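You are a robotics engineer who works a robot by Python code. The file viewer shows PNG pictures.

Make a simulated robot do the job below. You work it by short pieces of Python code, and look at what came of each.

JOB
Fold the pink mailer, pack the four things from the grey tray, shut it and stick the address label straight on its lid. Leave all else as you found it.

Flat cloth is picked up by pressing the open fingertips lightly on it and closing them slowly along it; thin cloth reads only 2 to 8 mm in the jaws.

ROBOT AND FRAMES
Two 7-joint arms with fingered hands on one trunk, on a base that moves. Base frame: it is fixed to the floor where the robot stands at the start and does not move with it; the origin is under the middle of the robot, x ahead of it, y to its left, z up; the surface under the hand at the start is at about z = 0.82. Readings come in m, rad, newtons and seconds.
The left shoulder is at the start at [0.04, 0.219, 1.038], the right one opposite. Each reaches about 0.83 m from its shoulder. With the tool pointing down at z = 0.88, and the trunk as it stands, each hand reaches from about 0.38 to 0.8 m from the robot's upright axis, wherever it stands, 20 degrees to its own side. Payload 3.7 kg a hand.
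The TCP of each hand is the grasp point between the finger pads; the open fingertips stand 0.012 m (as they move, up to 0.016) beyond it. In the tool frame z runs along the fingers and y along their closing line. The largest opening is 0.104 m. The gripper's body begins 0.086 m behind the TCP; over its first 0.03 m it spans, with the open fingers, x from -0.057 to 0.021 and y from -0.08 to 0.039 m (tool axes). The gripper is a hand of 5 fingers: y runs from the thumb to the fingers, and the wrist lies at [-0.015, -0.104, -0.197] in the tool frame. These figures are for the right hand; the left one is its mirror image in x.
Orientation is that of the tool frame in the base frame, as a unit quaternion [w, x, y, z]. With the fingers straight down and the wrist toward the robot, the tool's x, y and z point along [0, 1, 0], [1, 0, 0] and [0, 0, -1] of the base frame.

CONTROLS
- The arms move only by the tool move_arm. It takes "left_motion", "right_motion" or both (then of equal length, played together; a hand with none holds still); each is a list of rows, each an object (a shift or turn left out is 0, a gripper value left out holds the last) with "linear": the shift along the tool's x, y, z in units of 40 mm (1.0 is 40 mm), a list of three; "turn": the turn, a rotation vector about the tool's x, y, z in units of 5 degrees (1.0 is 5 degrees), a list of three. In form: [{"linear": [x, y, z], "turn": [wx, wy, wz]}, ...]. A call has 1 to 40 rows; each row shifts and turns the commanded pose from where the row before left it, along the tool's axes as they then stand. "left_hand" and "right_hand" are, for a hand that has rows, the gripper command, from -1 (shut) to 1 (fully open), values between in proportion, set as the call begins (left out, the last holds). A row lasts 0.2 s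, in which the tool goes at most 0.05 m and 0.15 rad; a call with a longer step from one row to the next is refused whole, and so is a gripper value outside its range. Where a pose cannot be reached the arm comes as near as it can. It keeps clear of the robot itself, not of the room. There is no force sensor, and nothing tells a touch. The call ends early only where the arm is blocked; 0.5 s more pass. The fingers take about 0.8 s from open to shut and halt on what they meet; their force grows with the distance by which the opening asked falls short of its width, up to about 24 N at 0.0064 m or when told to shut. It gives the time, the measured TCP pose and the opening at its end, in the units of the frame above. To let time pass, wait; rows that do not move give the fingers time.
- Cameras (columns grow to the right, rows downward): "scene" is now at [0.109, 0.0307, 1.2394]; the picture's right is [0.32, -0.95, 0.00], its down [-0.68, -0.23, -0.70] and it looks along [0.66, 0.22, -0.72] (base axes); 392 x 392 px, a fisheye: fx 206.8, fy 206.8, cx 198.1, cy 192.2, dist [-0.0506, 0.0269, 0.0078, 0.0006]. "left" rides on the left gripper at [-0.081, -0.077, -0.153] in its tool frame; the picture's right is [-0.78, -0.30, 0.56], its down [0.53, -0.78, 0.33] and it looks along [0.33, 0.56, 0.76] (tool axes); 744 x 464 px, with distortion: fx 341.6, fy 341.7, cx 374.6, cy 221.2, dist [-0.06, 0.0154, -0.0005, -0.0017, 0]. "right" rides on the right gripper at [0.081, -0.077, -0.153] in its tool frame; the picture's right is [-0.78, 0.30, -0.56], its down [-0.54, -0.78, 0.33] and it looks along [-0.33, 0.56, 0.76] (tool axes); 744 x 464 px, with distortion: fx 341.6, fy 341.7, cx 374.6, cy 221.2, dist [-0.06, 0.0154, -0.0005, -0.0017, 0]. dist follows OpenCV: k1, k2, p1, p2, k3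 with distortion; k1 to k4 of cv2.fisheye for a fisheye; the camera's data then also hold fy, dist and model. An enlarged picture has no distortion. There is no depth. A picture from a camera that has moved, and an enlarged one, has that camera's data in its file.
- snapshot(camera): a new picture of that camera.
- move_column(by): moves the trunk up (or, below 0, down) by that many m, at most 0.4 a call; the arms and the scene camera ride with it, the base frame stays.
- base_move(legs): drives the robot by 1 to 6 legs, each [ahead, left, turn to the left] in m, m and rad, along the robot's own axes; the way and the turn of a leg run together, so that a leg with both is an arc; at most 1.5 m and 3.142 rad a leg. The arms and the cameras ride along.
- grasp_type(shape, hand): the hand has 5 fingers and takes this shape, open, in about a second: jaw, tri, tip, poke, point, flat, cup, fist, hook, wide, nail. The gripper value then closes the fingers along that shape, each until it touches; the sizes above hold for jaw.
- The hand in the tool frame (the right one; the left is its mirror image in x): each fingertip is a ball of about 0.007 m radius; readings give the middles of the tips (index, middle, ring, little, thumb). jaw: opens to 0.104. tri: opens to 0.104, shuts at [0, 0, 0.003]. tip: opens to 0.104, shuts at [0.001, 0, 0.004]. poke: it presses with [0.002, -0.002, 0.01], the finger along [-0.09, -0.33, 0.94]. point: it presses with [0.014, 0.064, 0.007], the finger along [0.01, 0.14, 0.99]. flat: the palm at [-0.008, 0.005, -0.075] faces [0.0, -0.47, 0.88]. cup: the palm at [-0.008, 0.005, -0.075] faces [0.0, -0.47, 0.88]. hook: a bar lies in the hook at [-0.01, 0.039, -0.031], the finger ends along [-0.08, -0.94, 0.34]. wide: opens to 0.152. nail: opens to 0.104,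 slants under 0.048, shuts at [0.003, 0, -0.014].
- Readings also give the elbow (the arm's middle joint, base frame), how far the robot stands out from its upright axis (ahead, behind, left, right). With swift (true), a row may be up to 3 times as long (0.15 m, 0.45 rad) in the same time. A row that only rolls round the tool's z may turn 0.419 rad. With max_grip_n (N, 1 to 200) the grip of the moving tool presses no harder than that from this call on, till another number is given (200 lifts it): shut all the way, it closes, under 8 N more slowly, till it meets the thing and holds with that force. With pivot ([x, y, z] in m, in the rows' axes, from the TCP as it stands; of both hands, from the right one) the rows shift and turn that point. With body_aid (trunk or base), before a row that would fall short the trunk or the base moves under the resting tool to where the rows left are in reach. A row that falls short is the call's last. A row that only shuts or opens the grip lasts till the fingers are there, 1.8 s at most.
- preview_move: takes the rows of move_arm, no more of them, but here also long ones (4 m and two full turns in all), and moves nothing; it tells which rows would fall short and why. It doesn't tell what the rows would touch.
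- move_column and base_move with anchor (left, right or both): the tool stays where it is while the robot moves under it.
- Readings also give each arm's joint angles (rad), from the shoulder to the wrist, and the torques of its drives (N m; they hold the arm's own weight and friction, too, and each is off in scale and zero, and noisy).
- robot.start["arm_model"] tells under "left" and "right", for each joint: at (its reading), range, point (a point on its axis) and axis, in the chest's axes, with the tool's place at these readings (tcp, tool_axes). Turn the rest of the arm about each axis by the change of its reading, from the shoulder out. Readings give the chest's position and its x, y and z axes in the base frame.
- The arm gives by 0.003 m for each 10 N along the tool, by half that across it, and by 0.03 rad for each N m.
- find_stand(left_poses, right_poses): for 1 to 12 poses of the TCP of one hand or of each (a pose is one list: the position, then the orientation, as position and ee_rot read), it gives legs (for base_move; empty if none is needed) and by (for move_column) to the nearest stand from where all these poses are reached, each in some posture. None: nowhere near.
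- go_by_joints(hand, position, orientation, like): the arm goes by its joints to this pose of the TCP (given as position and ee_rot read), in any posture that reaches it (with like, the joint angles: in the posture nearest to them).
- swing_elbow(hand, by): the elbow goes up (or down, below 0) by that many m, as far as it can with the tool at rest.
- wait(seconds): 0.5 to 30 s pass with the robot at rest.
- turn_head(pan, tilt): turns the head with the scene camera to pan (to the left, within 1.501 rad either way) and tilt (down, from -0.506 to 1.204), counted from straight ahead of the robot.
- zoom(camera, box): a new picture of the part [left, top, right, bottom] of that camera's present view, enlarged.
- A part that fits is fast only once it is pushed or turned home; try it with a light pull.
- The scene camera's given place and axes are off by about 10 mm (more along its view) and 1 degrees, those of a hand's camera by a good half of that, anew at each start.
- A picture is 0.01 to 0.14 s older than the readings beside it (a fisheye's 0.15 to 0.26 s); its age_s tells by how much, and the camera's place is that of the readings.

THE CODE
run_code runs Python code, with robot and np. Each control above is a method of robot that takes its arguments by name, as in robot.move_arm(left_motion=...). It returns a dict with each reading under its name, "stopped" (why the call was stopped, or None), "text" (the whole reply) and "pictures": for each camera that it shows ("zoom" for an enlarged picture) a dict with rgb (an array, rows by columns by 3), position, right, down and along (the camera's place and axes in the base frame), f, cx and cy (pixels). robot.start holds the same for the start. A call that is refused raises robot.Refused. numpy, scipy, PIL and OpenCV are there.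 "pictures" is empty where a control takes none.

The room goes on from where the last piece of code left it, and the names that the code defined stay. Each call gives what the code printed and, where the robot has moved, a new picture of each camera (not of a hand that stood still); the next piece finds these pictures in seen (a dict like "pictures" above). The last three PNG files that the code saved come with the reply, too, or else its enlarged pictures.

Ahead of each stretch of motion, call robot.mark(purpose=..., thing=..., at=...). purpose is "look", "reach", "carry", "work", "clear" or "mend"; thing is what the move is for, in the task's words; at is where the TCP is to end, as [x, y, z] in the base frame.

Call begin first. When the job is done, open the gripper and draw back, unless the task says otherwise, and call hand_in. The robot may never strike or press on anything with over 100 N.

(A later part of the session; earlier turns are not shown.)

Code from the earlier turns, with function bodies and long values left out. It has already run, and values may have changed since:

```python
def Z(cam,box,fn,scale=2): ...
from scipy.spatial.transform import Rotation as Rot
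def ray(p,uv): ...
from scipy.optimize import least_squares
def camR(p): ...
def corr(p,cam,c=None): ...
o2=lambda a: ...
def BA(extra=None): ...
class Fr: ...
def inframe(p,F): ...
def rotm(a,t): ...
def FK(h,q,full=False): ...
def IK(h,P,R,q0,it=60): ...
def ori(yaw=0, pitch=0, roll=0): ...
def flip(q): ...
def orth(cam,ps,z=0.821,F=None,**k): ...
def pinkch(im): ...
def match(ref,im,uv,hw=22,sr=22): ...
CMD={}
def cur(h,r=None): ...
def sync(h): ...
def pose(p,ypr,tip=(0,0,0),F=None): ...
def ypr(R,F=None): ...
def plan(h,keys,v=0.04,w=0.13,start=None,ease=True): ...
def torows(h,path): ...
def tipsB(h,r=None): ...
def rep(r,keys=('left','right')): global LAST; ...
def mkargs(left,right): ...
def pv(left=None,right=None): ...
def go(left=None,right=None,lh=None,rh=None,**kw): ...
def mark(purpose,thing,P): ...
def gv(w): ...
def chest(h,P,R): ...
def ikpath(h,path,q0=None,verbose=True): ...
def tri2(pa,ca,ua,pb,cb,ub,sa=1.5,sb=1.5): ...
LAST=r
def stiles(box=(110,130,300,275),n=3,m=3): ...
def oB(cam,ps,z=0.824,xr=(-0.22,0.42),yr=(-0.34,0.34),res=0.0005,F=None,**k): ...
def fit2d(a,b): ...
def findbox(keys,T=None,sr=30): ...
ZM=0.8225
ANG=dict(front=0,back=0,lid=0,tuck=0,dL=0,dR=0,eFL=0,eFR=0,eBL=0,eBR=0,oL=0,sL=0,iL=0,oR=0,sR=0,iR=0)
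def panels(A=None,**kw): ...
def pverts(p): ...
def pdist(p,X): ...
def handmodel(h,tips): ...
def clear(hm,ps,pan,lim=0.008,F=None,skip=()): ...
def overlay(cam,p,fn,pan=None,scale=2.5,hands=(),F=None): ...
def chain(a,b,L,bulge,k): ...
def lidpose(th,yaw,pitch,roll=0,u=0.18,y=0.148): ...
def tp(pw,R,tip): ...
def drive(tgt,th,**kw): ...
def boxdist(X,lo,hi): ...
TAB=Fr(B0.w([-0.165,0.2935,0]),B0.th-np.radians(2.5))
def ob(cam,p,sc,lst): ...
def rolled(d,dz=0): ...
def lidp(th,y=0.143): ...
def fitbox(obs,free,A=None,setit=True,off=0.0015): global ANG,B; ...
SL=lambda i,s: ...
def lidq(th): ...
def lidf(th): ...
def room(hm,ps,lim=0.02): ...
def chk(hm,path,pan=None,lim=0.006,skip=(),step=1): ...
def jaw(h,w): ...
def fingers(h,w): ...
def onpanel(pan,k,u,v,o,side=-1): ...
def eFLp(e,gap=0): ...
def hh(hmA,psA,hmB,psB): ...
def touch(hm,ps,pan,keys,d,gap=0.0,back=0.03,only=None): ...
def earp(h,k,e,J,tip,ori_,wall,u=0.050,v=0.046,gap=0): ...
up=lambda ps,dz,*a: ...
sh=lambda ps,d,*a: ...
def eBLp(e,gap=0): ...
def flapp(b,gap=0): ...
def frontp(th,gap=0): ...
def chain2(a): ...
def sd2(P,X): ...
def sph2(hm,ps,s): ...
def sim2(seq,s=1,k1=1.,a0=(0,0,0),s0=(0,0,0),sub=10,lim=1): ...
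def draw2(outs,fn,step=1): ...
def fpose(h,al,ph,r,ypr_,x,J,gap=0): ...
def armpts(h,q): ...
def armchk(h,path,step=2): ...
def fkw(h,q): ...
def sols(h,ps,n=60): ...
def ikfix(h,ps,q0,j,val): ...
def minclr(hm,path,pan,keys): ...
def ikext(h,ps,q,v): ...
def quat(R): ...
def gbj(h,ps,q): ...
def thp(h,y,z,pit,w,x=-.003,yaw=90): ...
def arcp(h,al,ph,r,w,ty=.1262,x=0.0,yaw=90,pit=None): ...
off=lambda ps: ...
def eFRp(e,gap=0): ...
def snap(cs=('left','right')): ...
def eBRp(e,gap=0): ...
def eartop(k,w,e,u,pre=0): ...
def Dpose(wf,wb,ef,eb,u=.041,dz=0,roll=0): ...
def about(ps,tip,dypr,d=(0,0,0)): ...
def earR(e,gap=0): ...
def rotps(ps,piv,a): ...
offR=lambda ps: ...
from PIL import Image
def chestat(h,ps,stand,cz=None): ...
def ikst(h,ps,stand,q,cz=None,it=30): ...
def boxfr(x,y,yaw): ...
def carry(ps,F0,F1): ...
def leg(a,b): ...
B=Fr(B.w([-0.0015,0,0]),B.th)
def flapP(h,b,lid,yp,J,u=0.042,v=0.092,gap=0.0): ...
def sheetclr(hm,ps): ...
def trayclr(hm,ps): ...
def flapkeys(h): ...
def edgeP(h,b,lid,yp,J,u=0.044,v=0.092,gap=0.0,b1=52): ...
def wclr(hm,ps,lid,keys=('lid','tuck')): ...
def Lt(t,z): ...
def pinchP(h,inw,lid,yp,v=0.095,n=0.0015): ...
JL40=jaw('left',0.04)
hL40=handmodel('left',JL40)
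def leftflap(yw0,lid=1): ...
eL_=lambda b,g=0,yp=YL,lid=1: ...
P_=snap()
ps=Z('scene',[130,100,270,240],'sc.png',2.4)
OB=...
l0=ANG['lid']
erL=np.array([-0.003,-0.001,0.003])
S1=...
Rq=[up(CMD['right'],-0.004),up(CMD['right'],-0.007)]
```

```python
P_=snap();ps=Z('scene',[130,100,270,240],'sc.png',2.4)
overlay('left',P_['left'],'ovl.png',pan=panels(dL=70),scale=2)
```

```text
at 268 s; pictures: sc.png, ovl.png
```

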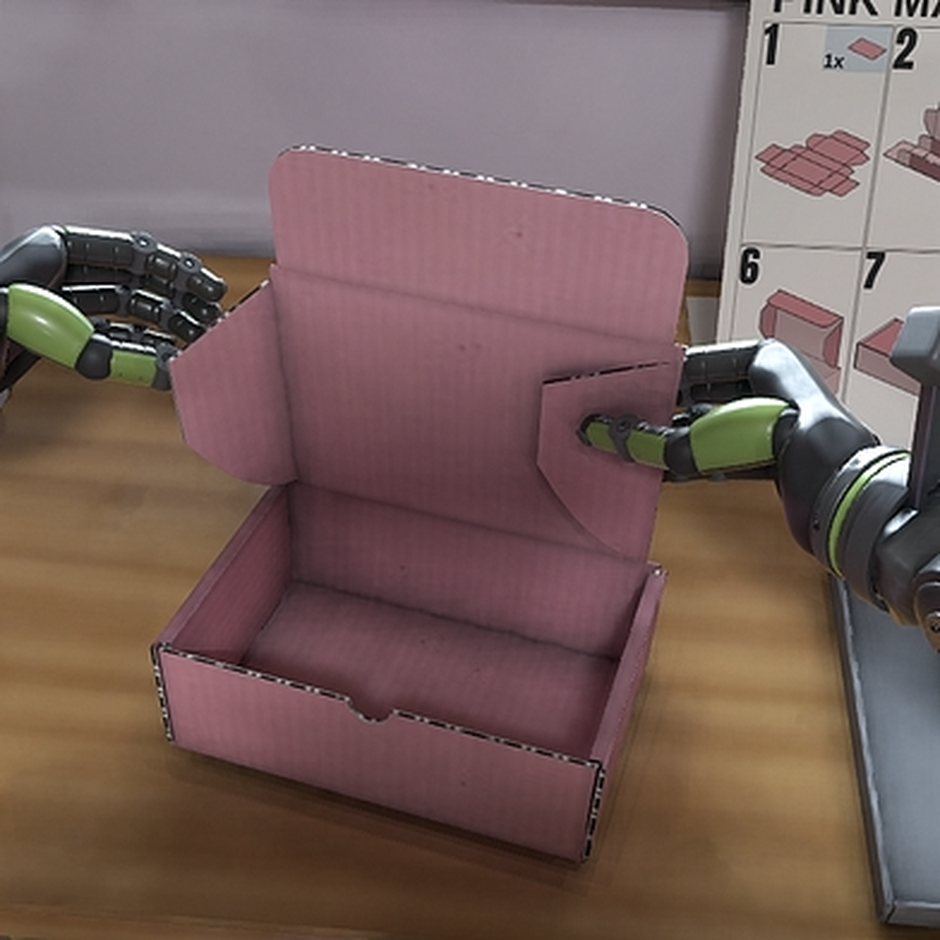

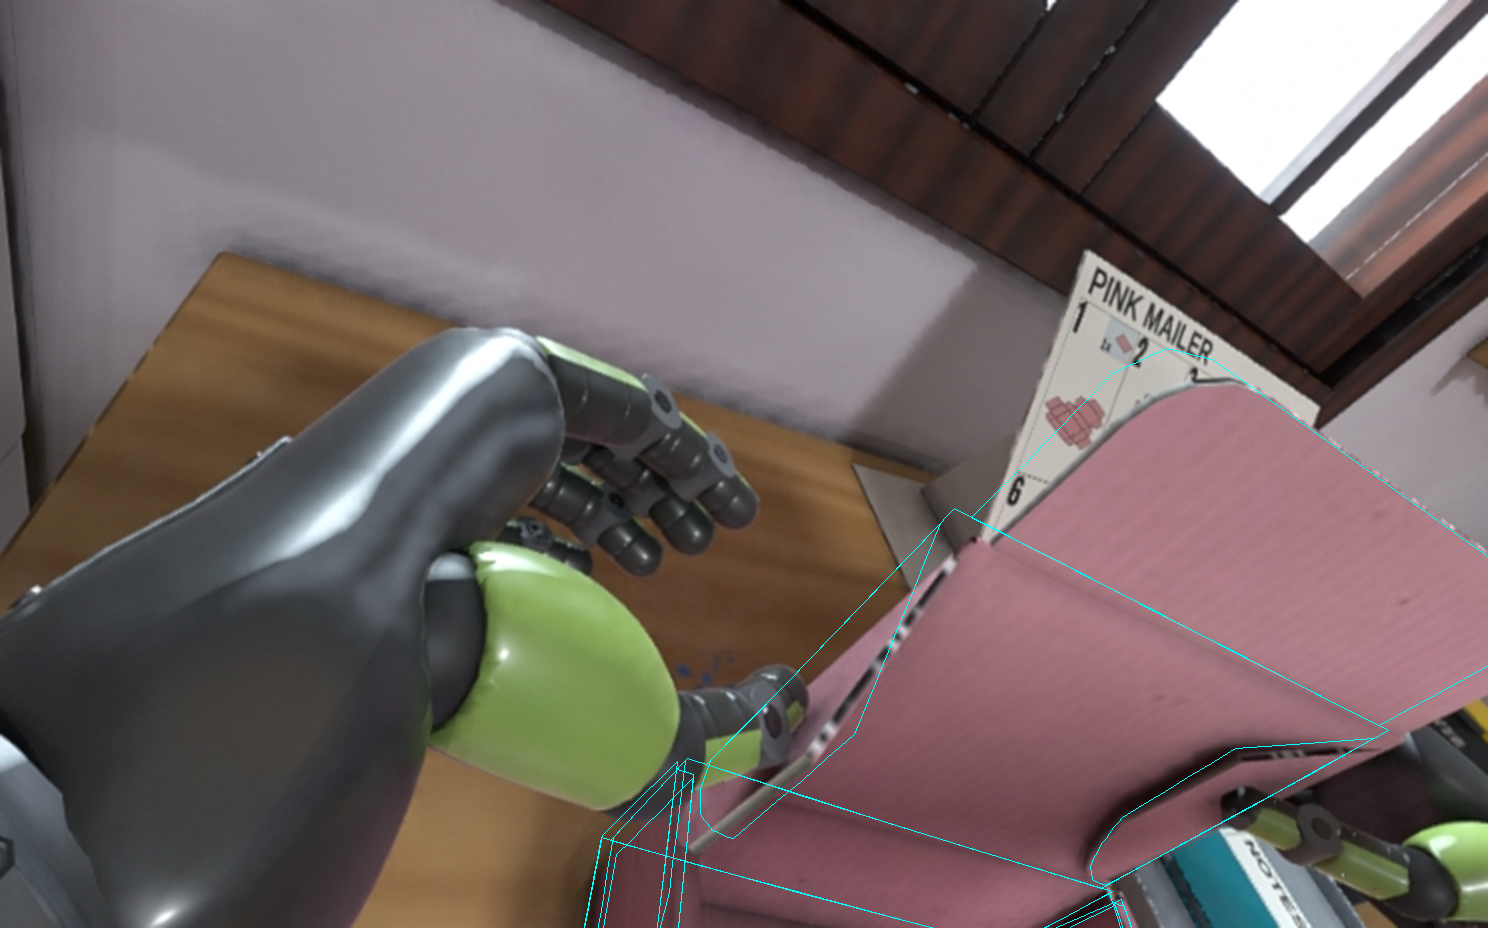

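```python
OBl=ob('left',P_['left'],2,[((972,543),'lid',(.143,.105,0)),((812,755),'dL',(.063,.115,0)),((692,850),'dL',(.063,.063,0)),((1395,733),'lid',(.143,-.105,0))])+ob('scene',ps,2.4,[((170,360),'dL',(.063,.115,0)),((185,446),'dL',(.063,.063,0)),((273,265),'lid',(.143,.105,0)),((683,348),'lid',(.143,-.105,0))])
OBf=ob('scene',ps,2.4,[((162,647),'front',(.072,.113,0)),((598,766),'front',(.072,-.113,0)),((173,742),'front',(0,.115,-.0015)),((584,861),'front',(0,-.115,-.0015))])
fitbox(OBl+OBf,['x','y','th','lid','dL','rx','ry','z'],setit=False)
fitbox(OBl,['x','y','th','lid','dL'])
print(TAB.l(B.w([0,0,0])),np.degrees(B.th-TAB.th));p=panels()['dL'];T=tipsB('left');print('thumb u,v,n',np.round([(T[4]-p[0])@p[i] for i in(1,2,3)],4))
print(B.l(cur('right')[0]),B.l(CMD['left'][0]),ypr(CMD['left'][1]))
```

```text
{'x': -8.6, 'y': -4.2, 'th': 2.6, 'lid': 8.9, 'dL': 57.2, 'rx': 0.0, 'ry': 6.0, 'z': 9.1} res [1.4 0.4 0.7 1.2 0.6 2.1 1.7 1.1 1.  0.3 0.5 0.7]
{'x': -2.6, 'y': -5.0, 'th': 2.9, 'lid': 2.2, 'dL': 56.2} res [1.1 0.4 0.6 1.  0.7 1.6 2.  1.6]
[ 0.1477 -0.3258  0.    ] -13.536120264963177
thumb u,v,n [ 0.0408  0.0944 -0.0088]
[ 0.0743 -0.0723  0.9881] [0.0781 0.1461 0.9917] [ 23.0952   5.     -70.    ]
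at 268 s; pictures: none, as the robot has not moved
```

```python
l0=ANG['lid'];erL=np.array([-0.0035,0.001,0.001])
bs=(66,78,90,102,114)
A1=[sh(flapP('left',b,l0+dl,(yw,pt,-70),JL40,u=0.043,v=0.095),-erL) for b,dl,yw,pt in zip(bs,(0,-1,-3,-5,-6),(22,19,15,11,7),(5,4,3,2,1))]
for k,b in zip(A1,bs): print(np.round(B.l(k[0]),3),clear(hL40,sh(k,erL),panels(dL=b),0.012))
ikpath('left',A1)
go(A1,[up(CMD['right'],0.002),up(CMD['right'],0.004)])
```

```text
[0.071 0.143 0.993] thumb/dL:0 thumbM/dL:2
[0.069 0.133 0.993] thumb/dL:0 thumbM/dL:7
[0.071 0.123 0.994] thumb/dL:-0 thumbM/dL:12
[0.074 0.112 0.995] thumb/dL:-2 index/dL:12 index/lid:12
[0.077 0.101 0.994] thumb/dL:-4
left 0.50(j7) 0.61(j7) 0.59(j7) 0.53(j7) 0.46(j7)
t 269.9 stopped None
  left [0.0741 0.1021 0.9983] [  6.9   1.2 -70.1] w 0.0398 jaw err mm [-3.4  1.1  3.8] rot [-0.1 -0.2 -0.1] 
    q [1.302, 0.639, -1.569, 1.023, -0.213, 0.663, 2.838] tq [16.22, 0.86, 7.28, 1.43, 0.79, 0.18, -0.16]
  right [ 0.076  -0.0733  0.9879] [-2.3  0.3 70.1] w 0.0054 jaw err mm [ 3.  -0.7  0.5] rot [ 0.1 -0.3  0.3] 
    q [0.557, 0.628, -0.688, 1.824, 0.496, -0.565, 1.7] tq [8.34, 3.43, 3.33, 3.93, 0.27, 0.18, -0.02]
at 270 s; pictures: scene, left
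```

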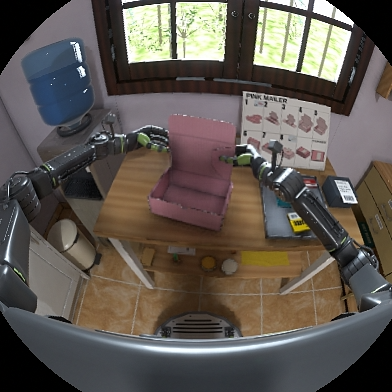

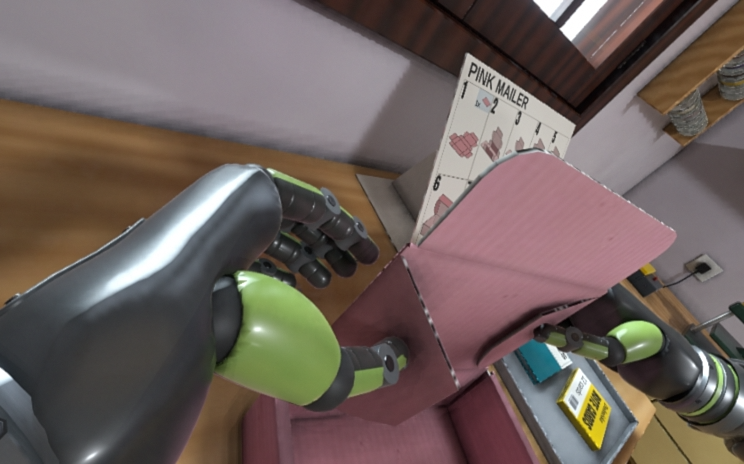

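```python
P_=snap();ps=Z('scene',[130,100,270,240],'sc.png',2.4)
overlay('left',P_['left'],'ovl.png',pan=panels(dL=112),scale=2)
```

```text
at 270 s; pictures: sc.png, ovl.png
```

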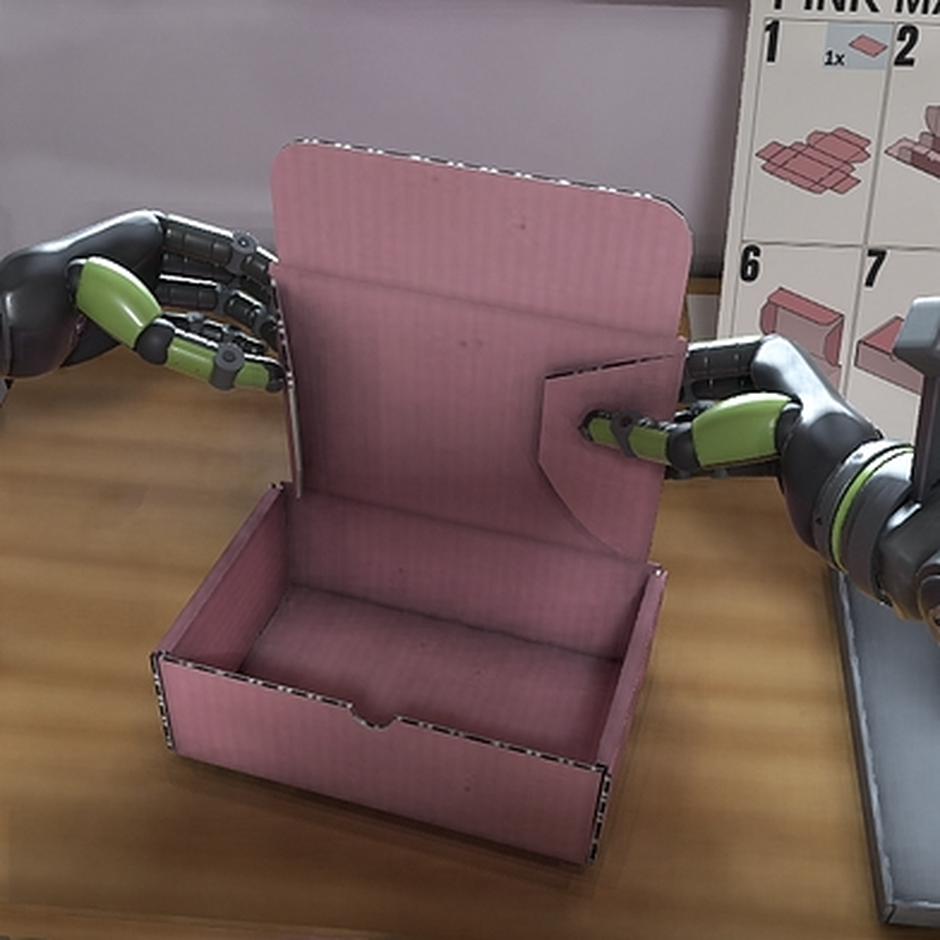

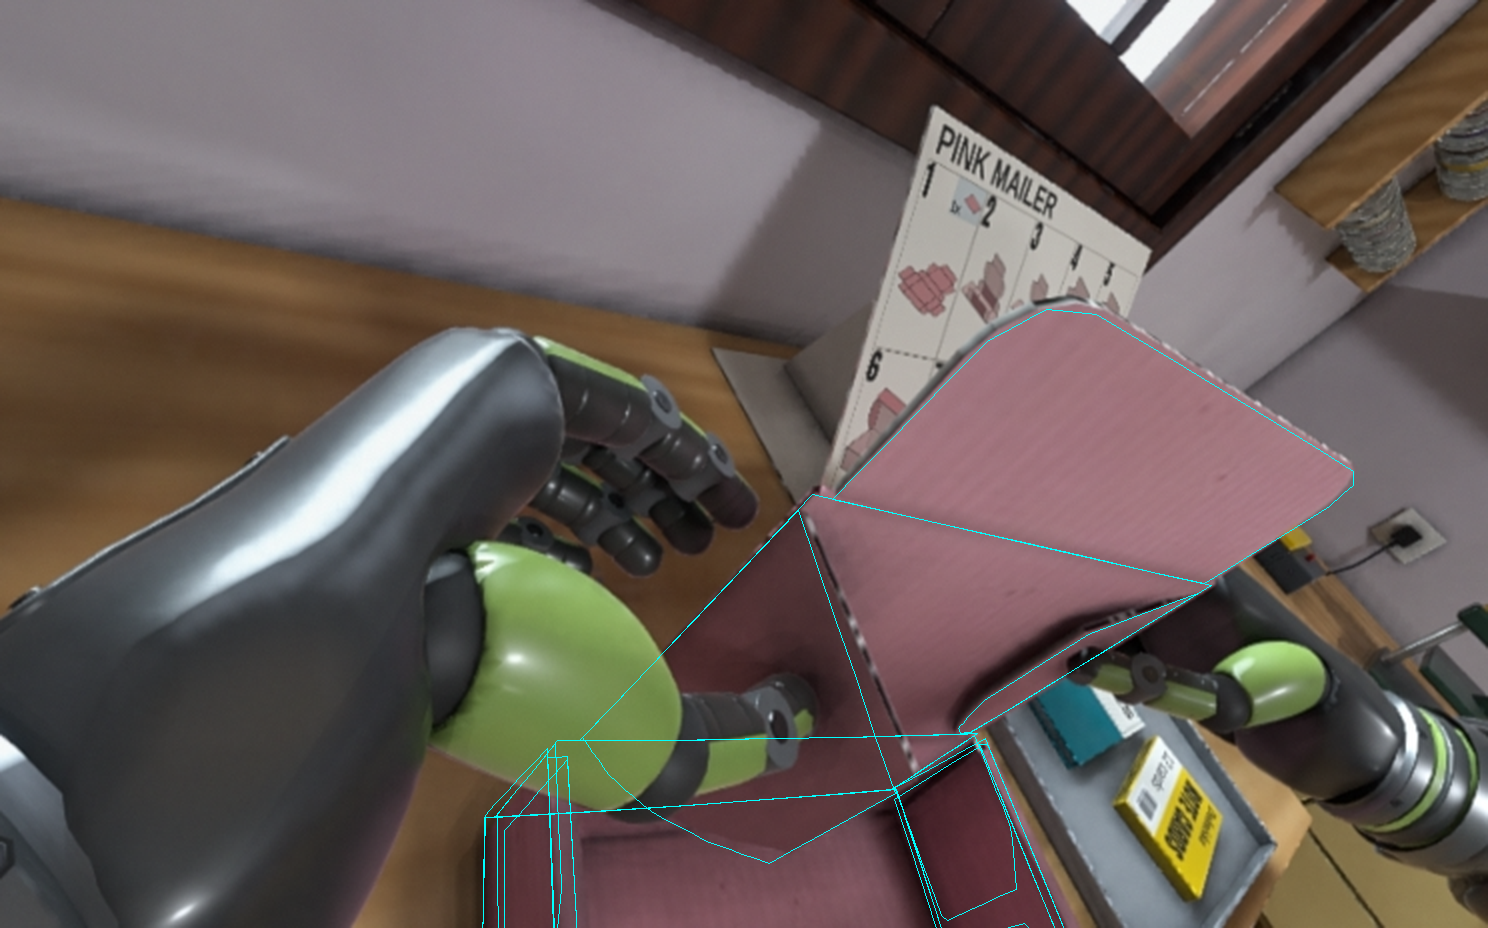

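```python
erL=np.array([-0.0034,0.001,0.003]);l0=ANG['lid']
A2=[sh(k,-erL) for k in[pinchP('left',0.017,l0-1,(5,1,-70),n=0.007),pinchP('left',0.027,l0-1,(3,0,-70),n=0.003),pinchP('left',0.034,l0-.5,(2,0,-70))]]
ikpath('left',A2)
go(left=A2,lh=gv(0.016),max_grip_n=8)
go(left=[A2[-1]]*3,lh=-1,max_grip_n=24)
print(tipsB('left'))
```

```text
left 0.33(j7) 0.36(j7) 0.38(j7)
t 271.0 stopped None
  left [0.0788 0.073  0.9915] [  2.    0.2 -70.2] w 0.0207 jaw err mm [-2.9  0.1  4.1] rot [-0.2 -0.2 -0. ] 
    q [1.307, 0.546, -1.585, 0.923, -0.22, 0.754, 2.838] tq [16.8, 0.92, 6.18, 1.86, 0.8, 0.03, -0.16]
t 272.8 stopped None
  left [0.0791 0.0731 0.9915] [  1.9   0.4 -70.2] w 0.0085 jaw err mm [-2.6  0.3  4.1] rot [-0.2 -0.4 -0.1] 
    q [1.304, 0.545, -1.58, 0.92, -0.218, 0.756, 2.831] tq [14.82, 2.09, 5.21, 2.08, 0.42, 0.37, -0.25]
[[0.0888 0.0685 0.9967]
 [0.0888 0.0741 0.9805]
 [0.0892 0.0825 0.9663]
 [0.0884 0.0988 0.9555]
 [0.0717 0.0725 0.9907]]
at 273 s; pictures: scene, left
```

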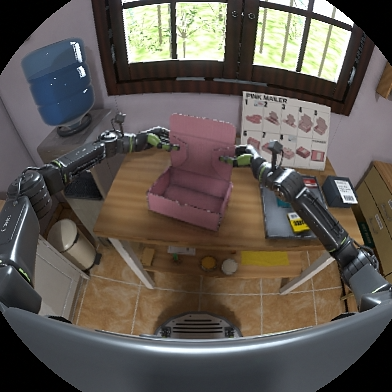

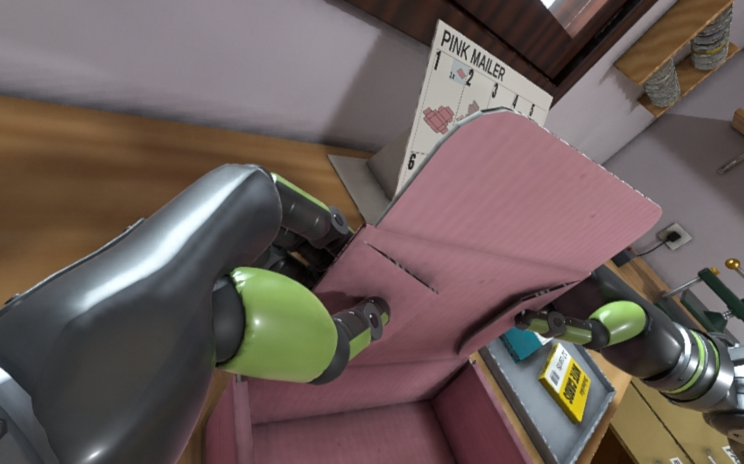

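```python
P_=snap();ps=Z('scene',[130,100,270,240],'sc.png',2.4)
Image.fromarray(P_['left']['rgb']).resize((1488,928),Image.LANCZOS).save('l2.png')
pTray=Z('scene',[255,160,345,250],'tray.png',2.5)
```

```text
at 273 s; pictures: sc.png, l2.png, tray.png
```

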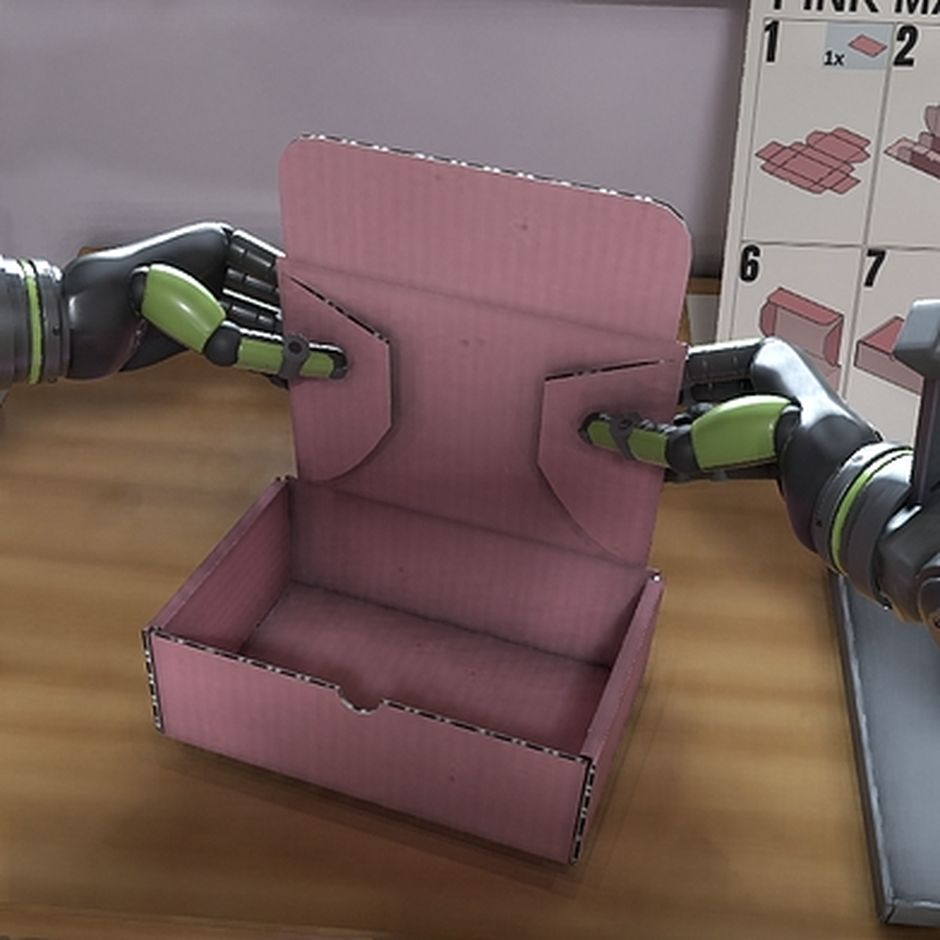

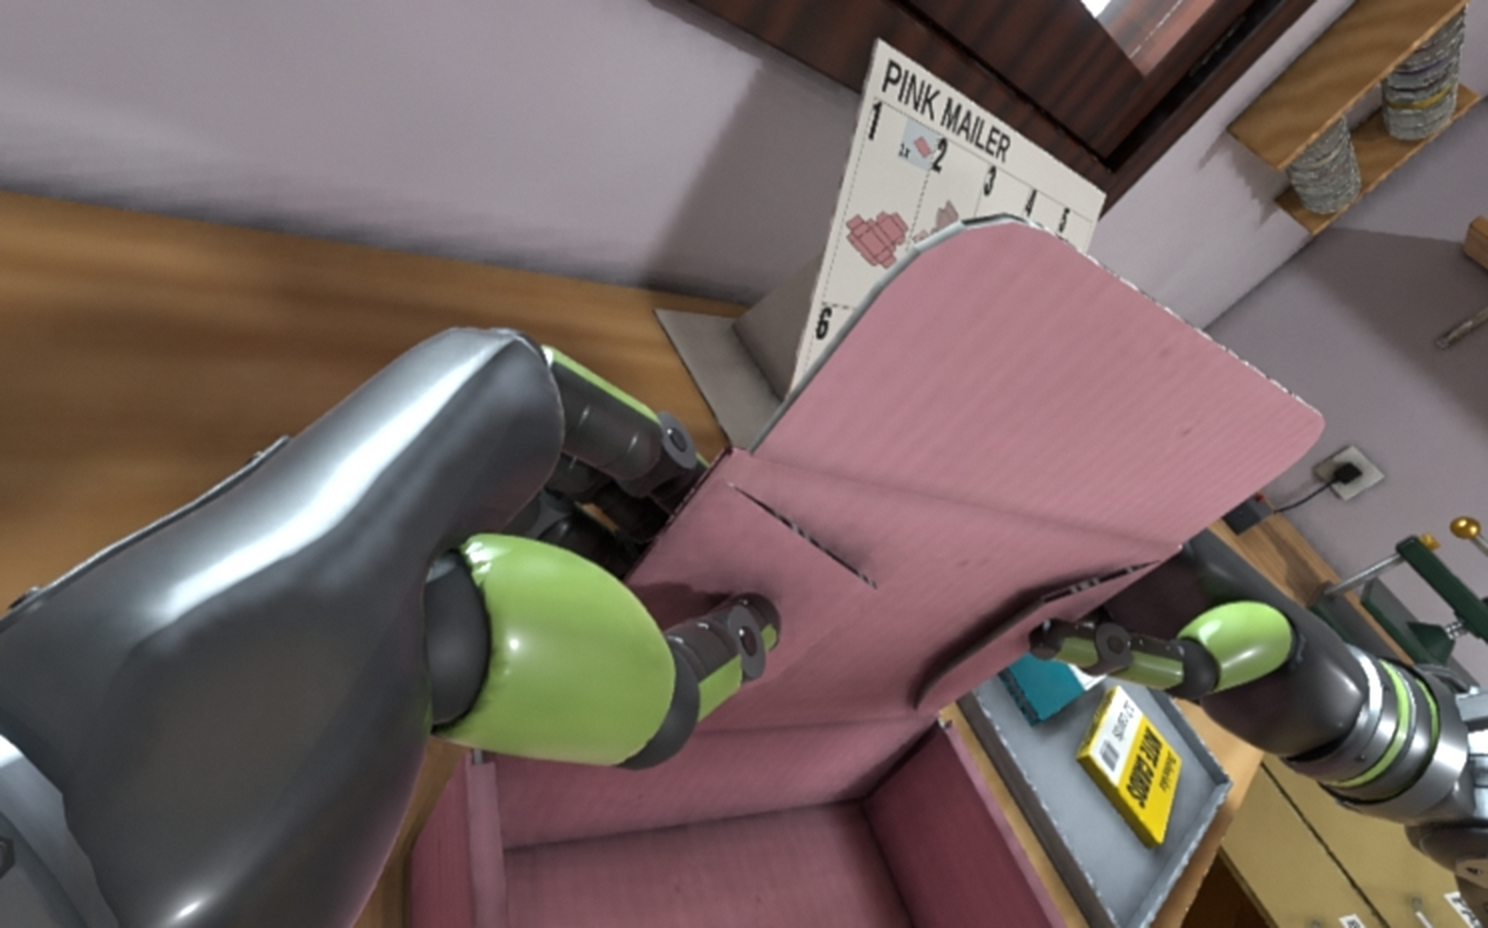

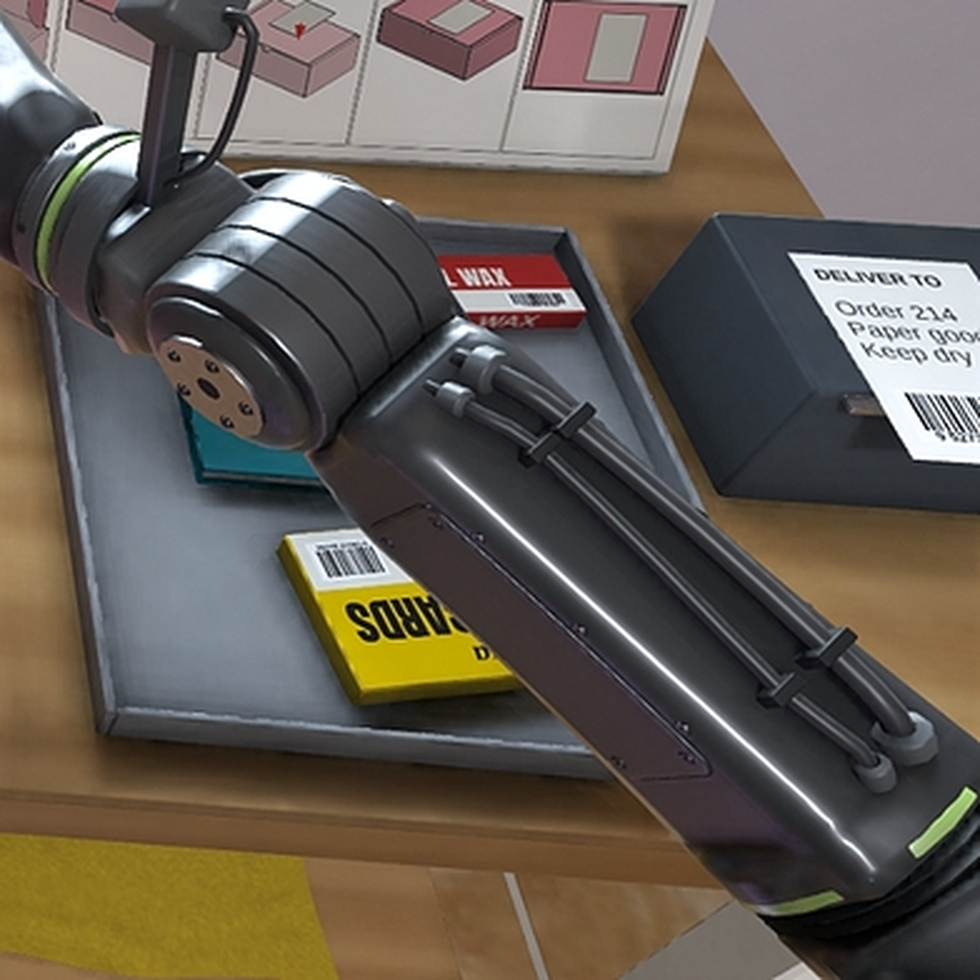

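```python
OBl=ob('left',P_['left'],2,[((730,451),'lid',(.143,.105,0)),((876,585),'dL',(.063,.115,0)),((1180,546),'lid',(.143,-.105,0)),((865,803),'floor',(.073,-.1085))])+ob('scene',ps,2.4,[((390,342),'dL',(.063,.115,0)),((545,379),'dR',(.063,.115,0)),((280,257),'lid',(.143,.105,0)),((684,345),'lid',(.143,-.105,0)),((152,633),'front',(.072,.113,0)),((589,763),'front',(.072,-.113,0)),((161,731),'front',(0,.115,-.0015)),((572,862),'front',(0,-.115,-.0015))])
ANG['dL']=171;ANG['dR']=171
fitbox(OBl,['x','y','th','lid','dL','dR','rx','ry','z'],setit=False)
fitbox(OBl[:3]+OBl[4:8],['x','y','th','lid','dL','dR'])
print(TAB.l(B.w([0,0,0])),np.degrees(B.th-TAB.th));rep(LAST)
J88=jaw('right',0.088);h88=handmodel('right',J88);X=h88[0]
for z0,z1 in[(-.01,.02),(-.03,-.01),(-.05,-.03),(-.065,-.05),(-.08,-.065),(-.1,-.08)]:
    m=(X[:,2]>z0)&(X[:,2]<=z1);print(z0,z1,round((X[m,1]-h88[1][m]).min(),3),round((X[m,1]+h88[1][m]).max(),3))
```

```text
{'x': -14.5, 'y': 1.5, 'th': -2.6, 'lid': 9.5, 'dL': 171.7, 'dR': 170.1, 'rx': -0.2, 'ry': 9.5, 'z': 16.0} res [1.4 0.5 1.1 2.  1.2 2.5 0.8 2.7 1.6 0.4 1.3 2.1]
{'x': -0.3, 'y': 1.1, 'th': -2.3, 'lid': 1.0, 'dL': 171.5, 'dR': 171.5} res [2.1 2.1 2.3 0.9 3.3 1.3 3.5]
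[ 0.1477 -0.3247  0.    ] -15.86329331303805
t 272.8 stopped None
  left [0.0764 0.0752 0.9915] [  4.3   0.4 -70.2] w 0.0085 jaw err mm [-2.6  0.2  4.1] rot [-0.1 -0.4 -0.1] 
    q [1.304, 0.545, -1.58, 0.92, -0.218, 0.756, 2.831] tq [14.82, 2.09, 5.21, 2.08, 0.42, 0.37, -0.25]
  right [ 0.0777 -0.0718  0.9897] [-0.   0.2 70.2] w 0.0062 jaw err mm [ 1.5 -1.1  2.3] rot [ 0.2 -0.2  0.3] 
    q [0.555, 0.627, -0.686, 1.826, 0.494, -0.567, 1.702] tq [8.91, 3.05, 4.2, 3.37, 0.12, 0.24, -0.02]
-0.01 0.02 -0.06 0.062
-0.03 -0.01 -0.063 0.065
-0.05 -0.03 -0.059 0.062
-0.065 -0.05 -0.058 0.056
-0.08 -0.065 -0.053 0.044
-0.1 -0.08 -0.049 0.036
at 273 s; pictures: none, as the robot has not moved
```

```python
def fit6(obs,free,A=None,off=0.0015):
    A0=dict(A or ANG);geo=['x','y','th','rx','ry','z']
    def build(x):
        v=dict(zip(free,x));A=dict(A0);A.update({k:a for k,a in v.items() if k not in geo})
        F=Fr(B.w([v.get('x',0)/1000,v.get('y',0)/1000,0]),B.th+np.radians(v.get('th',0)));Rt=Rot.from_euler('xy',[v.get('rx',0),v.get('ry',0)],degrees=True).as_matrix()
        return A,(lambda X:F.w((X-[0,0,ZM])@Rt.T+[0,0,ZM+v.get('z',0)/1000])),F.R@Rt,v
    def res(x):
        A,W,_,v=build(x);pan=panels(A);r=[]
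        for cam,p,uv,k,ab in obs:
            X=W(pan[k][0]+ab[0]*pan[k][1]+ab[1]*pan[k][2]+(ab[2] if len(ab)>2 else off)*pan[k][3]);pc=corr(p,cam);d=ray(pc,uv);w=X-pc['position'];r.append((w-d*(w@d))*1000)
        return np.concatenate(r+[0.01*(x-x0)])
    x0=np.array([0 if k in geo else A0[k] for k in free],float);s=least_squares(res,x0,loss='soft_l1',f_scale=1.5);A,W,R,v=build(s.x)
    print({k:round(float(a),1) for k,a in v.items()},'res',np.round(np.linalg.norm(s.fun[:3*len(obs)].reshape(-1,3),axis=1),1));return A,W,R
A_,W_,R_=fit6(OBl,['x','y','th','lid','dL','dR','rx','ry','z'])
p=panels(A_)['lid'];O0=W_(p[0]);M0=R_@np.array(p[1:4]).T
Bn=boxfr(0.155,-0.335,3.0);p=panels(lid=12)['lid'];O1=Bn.w(p[0])+[0,0,0.001];M1=Bn.R@np.array(p[1:4]).T
print(TAB.l(O0),TAB.l(O1),np.degrees(TAB.R.T@Rot.from_matrix(M1@M0.T).as_rotvec()))
n=8;wt=np.ones(n);wt[0]=wt[-1]=.5;ts=np.cumsum(wt)/wt.sum();rv=Rot.from_matrix(M1@M0.T).as_rotvec()
def mv(ps,t):
    Rr=Rot.from_rotvec(rv*t).as_matrix();O=O0+(O1-O0)*t+[0,0,0.003*np.sin(np.pi*t)];return(O+Rr@(ps[0]-O0),Rr@ps[1])
Lp=[mv(CMD['left'],t) for t in ts];Rp=[mv(CMD['right'],t) for t in ts]
ikpath('left',Lp);ikpath('right',Rp);pv(Lp,Rp);print(Bn.l(Lp[-1][0]),Bn.l(Rp[-1][0]))
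```

```text
{'x': -14.2, 'y': -0.2, 'th': -0.2, 'lid': 9.5, 'dL': 171.7, 'dR': 170.1, 'rx': -0.2, 'ry': 9.5, 'z': 16.0} res [1.4 0.5 1.1 2.  1.2 2.5 0.8 2.7 1.6 0.4 1.3 2.1]
[ 0.2191 -0.3453  0.8967] [ 0.2327 -0.3309  0.8954] [ -1.1453 -11.9825  19.0292]
left 0.32(j7) 0.45(j7) 0.58(j7) 0.69(j3) 0.74(j3) 0.83(j3) 0.95(j3) 1.02(j3)
right 0.71(j4) 0.75(j4) 0.80(j4) 0.84(j4) 0.89(j4) 0.95(j4) 0.87(j3) 0.86(j3)
every row is in reach
left fingertips at the last pose, as now bent (base frame): [[0.428, 0.485, 0.994], [0.43, 0.492, 0.979], [0.429, 0.5, 0.965], [0.423, 0.516, 0.954], [0.414, 0.482, 0.986]]
right fingertips at the last pose, as now bent (base frame): [[0.48, 0.358, 0.991], [0.485, 0.353, 0.976], [0.491, 0.347, 0.961], [0.498, 0.332, 0.951], [0.466, 0.349, 0.982]]
[0.0632 0.0749 0.9854] [ 0.0611 -0.0707  0.9844]
at 273 s; pictures: scene
```

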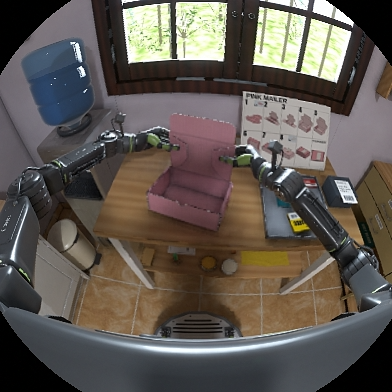

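```python
mark('carry','pink mailer',Rp[-1][0])
B=Bn;ANG['lid']=12
go(Lp,Rp)
```

```text
t 275.0 stopped None
  left [0.0618 0.0782 0.9874] [  4.7  12.  -70.8] w 0.0064 jaw err mm [-1.5  3.2  2. ] rot [-0.  -0.   0.1] 
    q [0.99, 0.801, -1.274, 1.494, -0.185, 0.147, 2.548] tq [13.66, 2.86, 6.7, 3.54, 0.09, 0.63, -0.19]
  right [ 0.0625 -0.0696  0.9836] [ 0.1 11.8 70.2] w 0.006 jaw err mm [ 1.4  1.1 -0.8] rot [0.  0.2 0.1] 
    q [1.278, 0.766, -1.714, 1.482, 1.052, 0.232, 1.504] tq [14.74, -0.06, 7.07, 2.22, 0.01, 1.19, 0.02]
at 275 s; pictures: scene, right, left
```

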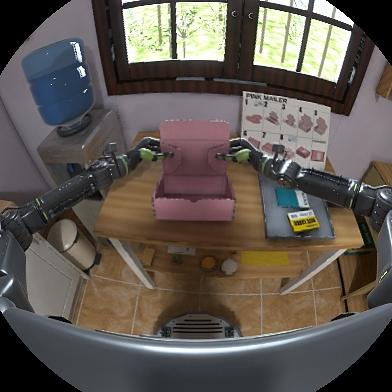

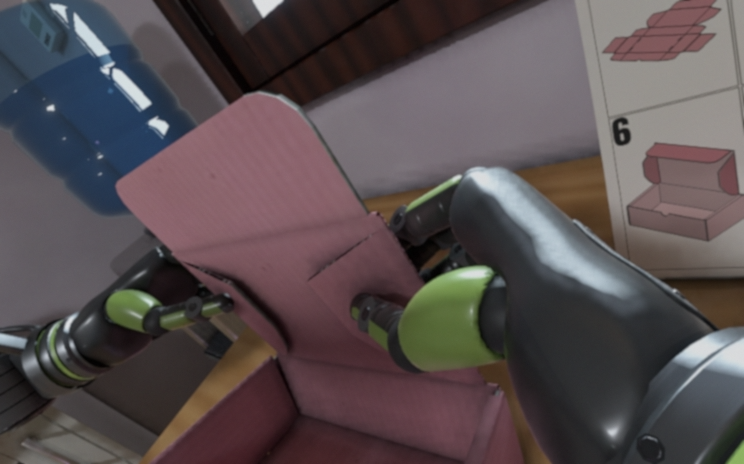

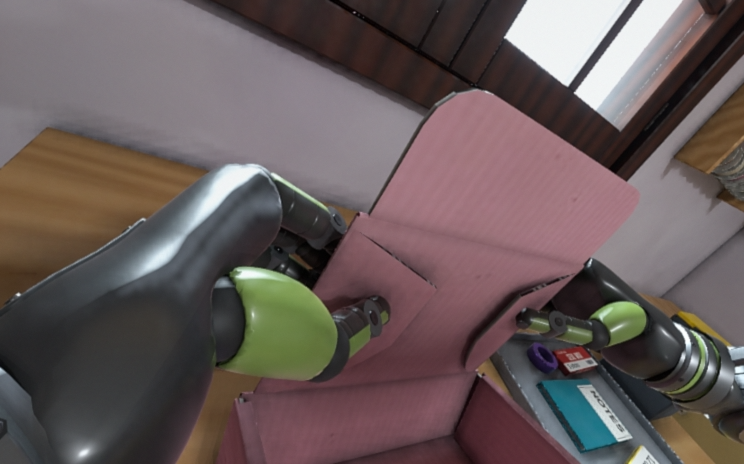

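```python
P_=snap();ps=Z('scene',[135,105,275,245],'sc.png',2.4)
overlay('left',P_['left'],'ovl.png',scale=2);overlay('right',P_['right'],'ovr.png',scale=2)
```

```text
at 275 s; pictures: sc.png, ovl.png, ovr.png
```

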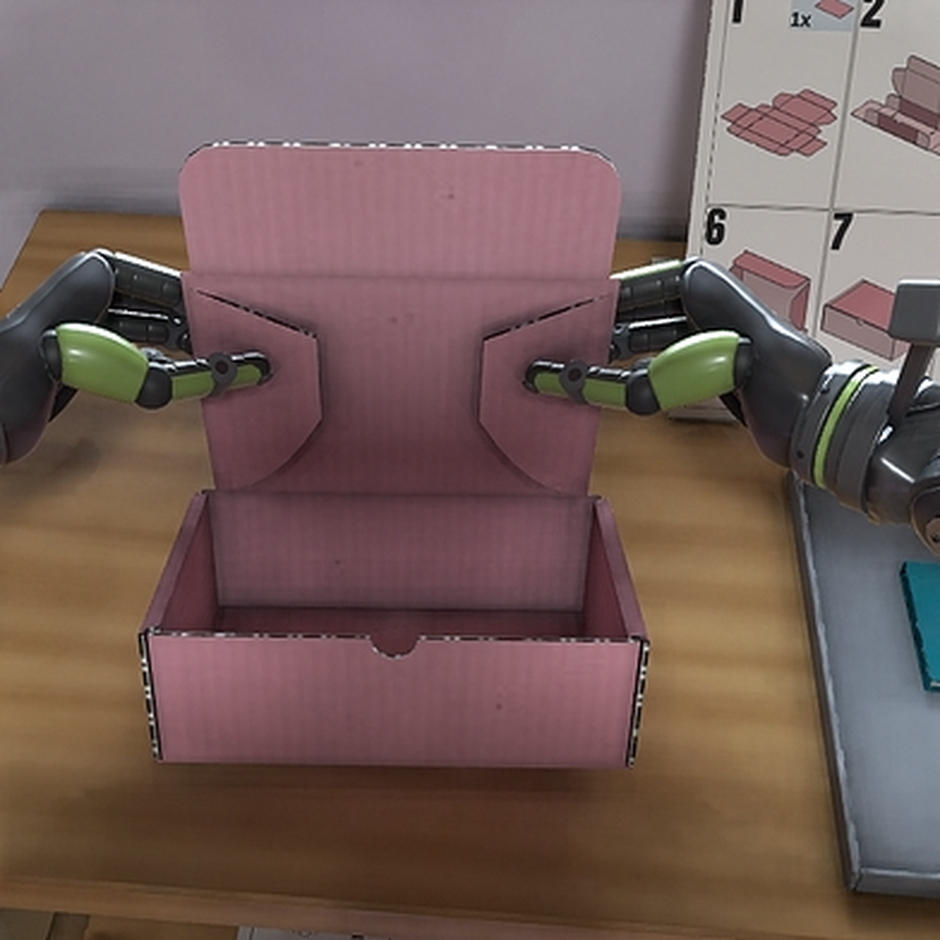

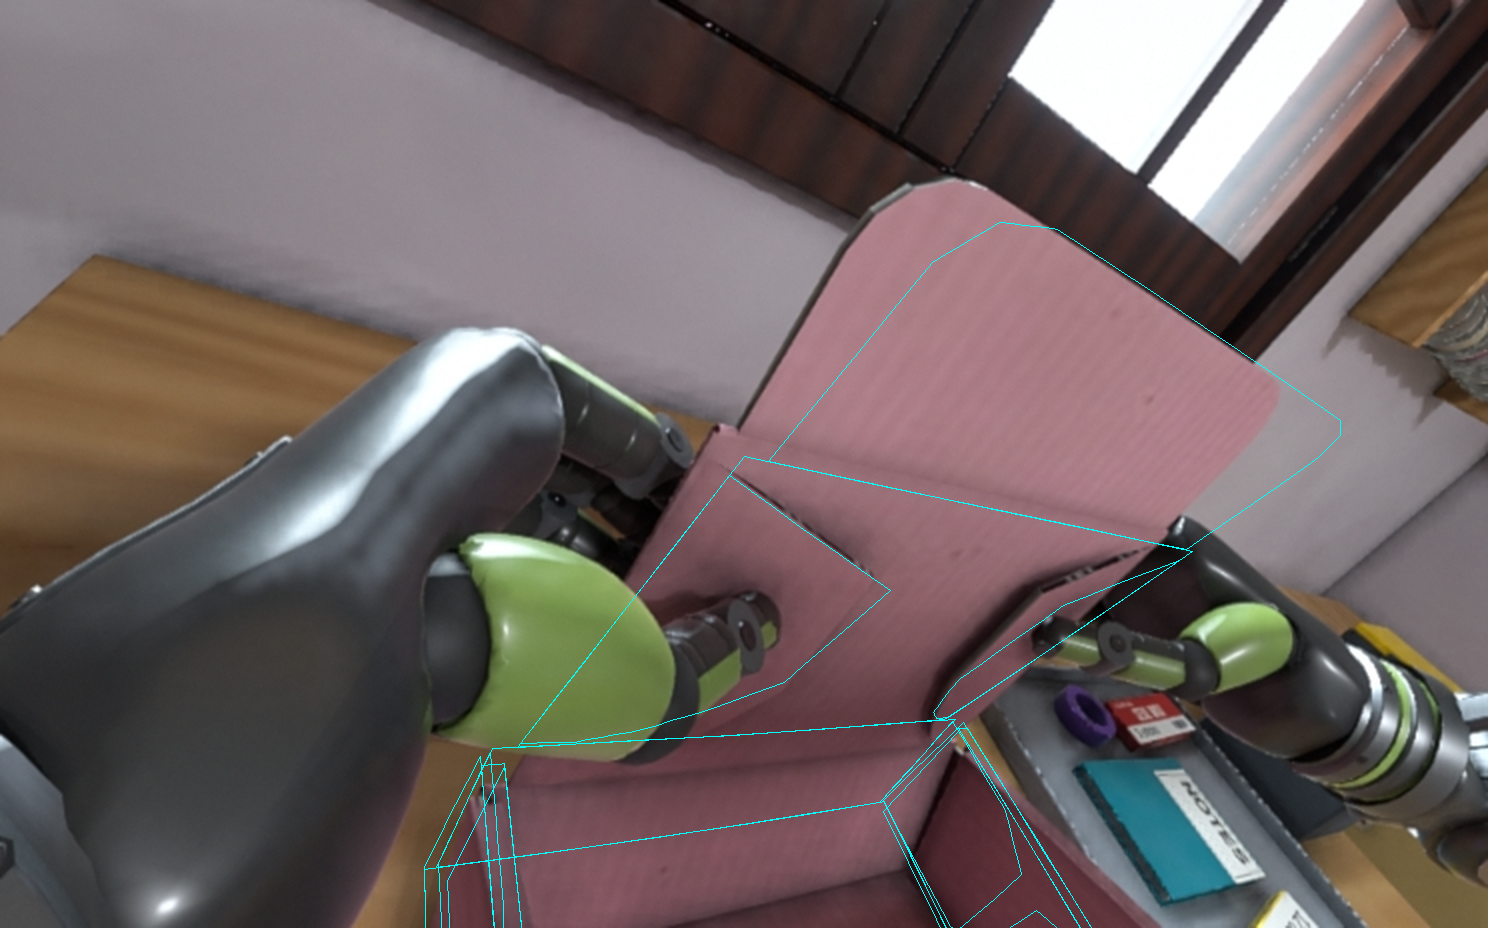

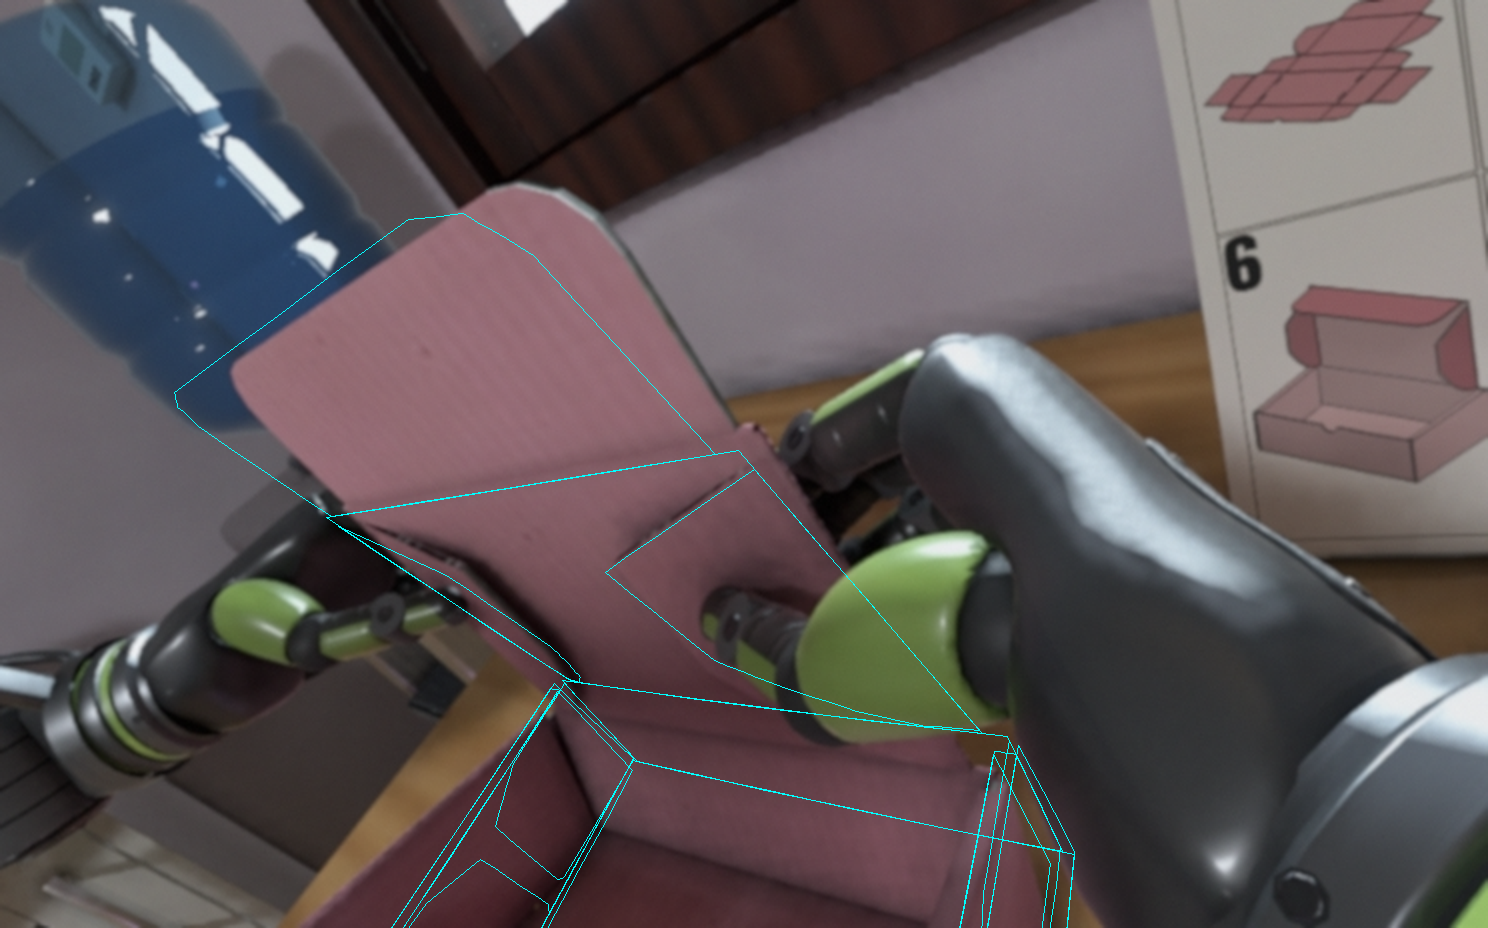

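```python
OBl=ob('left',P_['left'],2,[((720,430),'lid',(.143,.105,0)),((870,575),'dL',(.063,.115,0)),((912,871),'floor',(.073,-.1085))])+ob('right',P_['right'],2,[((750,428),'lid',(.143,-.105,0)),((618,558),'dR',(.063,.115,0)),((598,830),'floor',(.073,.1085))])+ob('scene',ps,2.4,[((316,336),'dL',(.063,.115,0)),((483,340),'dR',(.063,.115,0)),((184,275),'lid',(.143,.105,0)),((617,280),'lid',(.143,-.105,0)),((150,633),'front',(.072,.113,0)),((638,639),'front',(.072,-.113,0)),((161,762),'front',(0,.115,-.0015)),((628,768),'front',(0,-.115,-.0015))])
A_,W_,R_=fit6(OBl,['x','y','th','lid','dL','dR','rx','ry','z'])
for nm,X in[('back edge',[.0755,0,ZM-.0015]),('front edge',[-.0755,0,ZM-.0015]),('hinge',panels(A_)['lid'][0])]: print(nm,B.l(W_(np.array(X))))
```

```text
{'x': -33.9, 'y': 1.5, 'th': 0.3, 'lid': 21.7, 'dL': 172.9, 'dR': 172.3, 'rx': -0.1, 'ry': 19.6, 'z': 26.5} res [1.5 0.4 1.5 1.1 1.5 0.9 0.8 2.4 1.3 1.9 1.2 1.9 1.6 1.8]
back edge [0.0367 0.0019 0.8223]
front edge [-0.1055  0.0011  0.8729]
hinge [0.0635 0.0023 0.8907]
at 275 s; pictures: none, as the robot has not moved
```

```python
mark('mend','pink mailer',CMD['right'][0]+[0,0,0.007])
go([up(CMD['left'],0.003),up(CMD['left'],0.006)],[up(CMD['right'],0.004),up(CMD['right'],0.008)])
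```

```text
t 275.9 stopped None
  left [0.0605 0.0768 0.9933] [  4.6  11.9 -70.8] w 0.0069 jaw err mm [-2.8  1.9  1.9] rot [-0.  0. -0.] 
    q [1.012, 0.81, -1.29, 1.508, -0.18, 0.138, 2.559] tq [13.79, 3.24, 7.26, 3.55, 0.09, 0.39, -0.14]
  right [ 0.0629 -0.071   0.9914] [ 0.1 11.8 70.2] w 0.0055 jaw err mm [ 1.8 -0.3 -1. ] rot [0.  0.2 0.1] 
    q [1.293, 0.771, -1.714, 1.494, 1.051, 0.22, 1.513] tq [15.49, 0.14, 7.83, 2.3, 0.19, 1.55, 0.21]
at 276 s; pictures: scene, right, left
```

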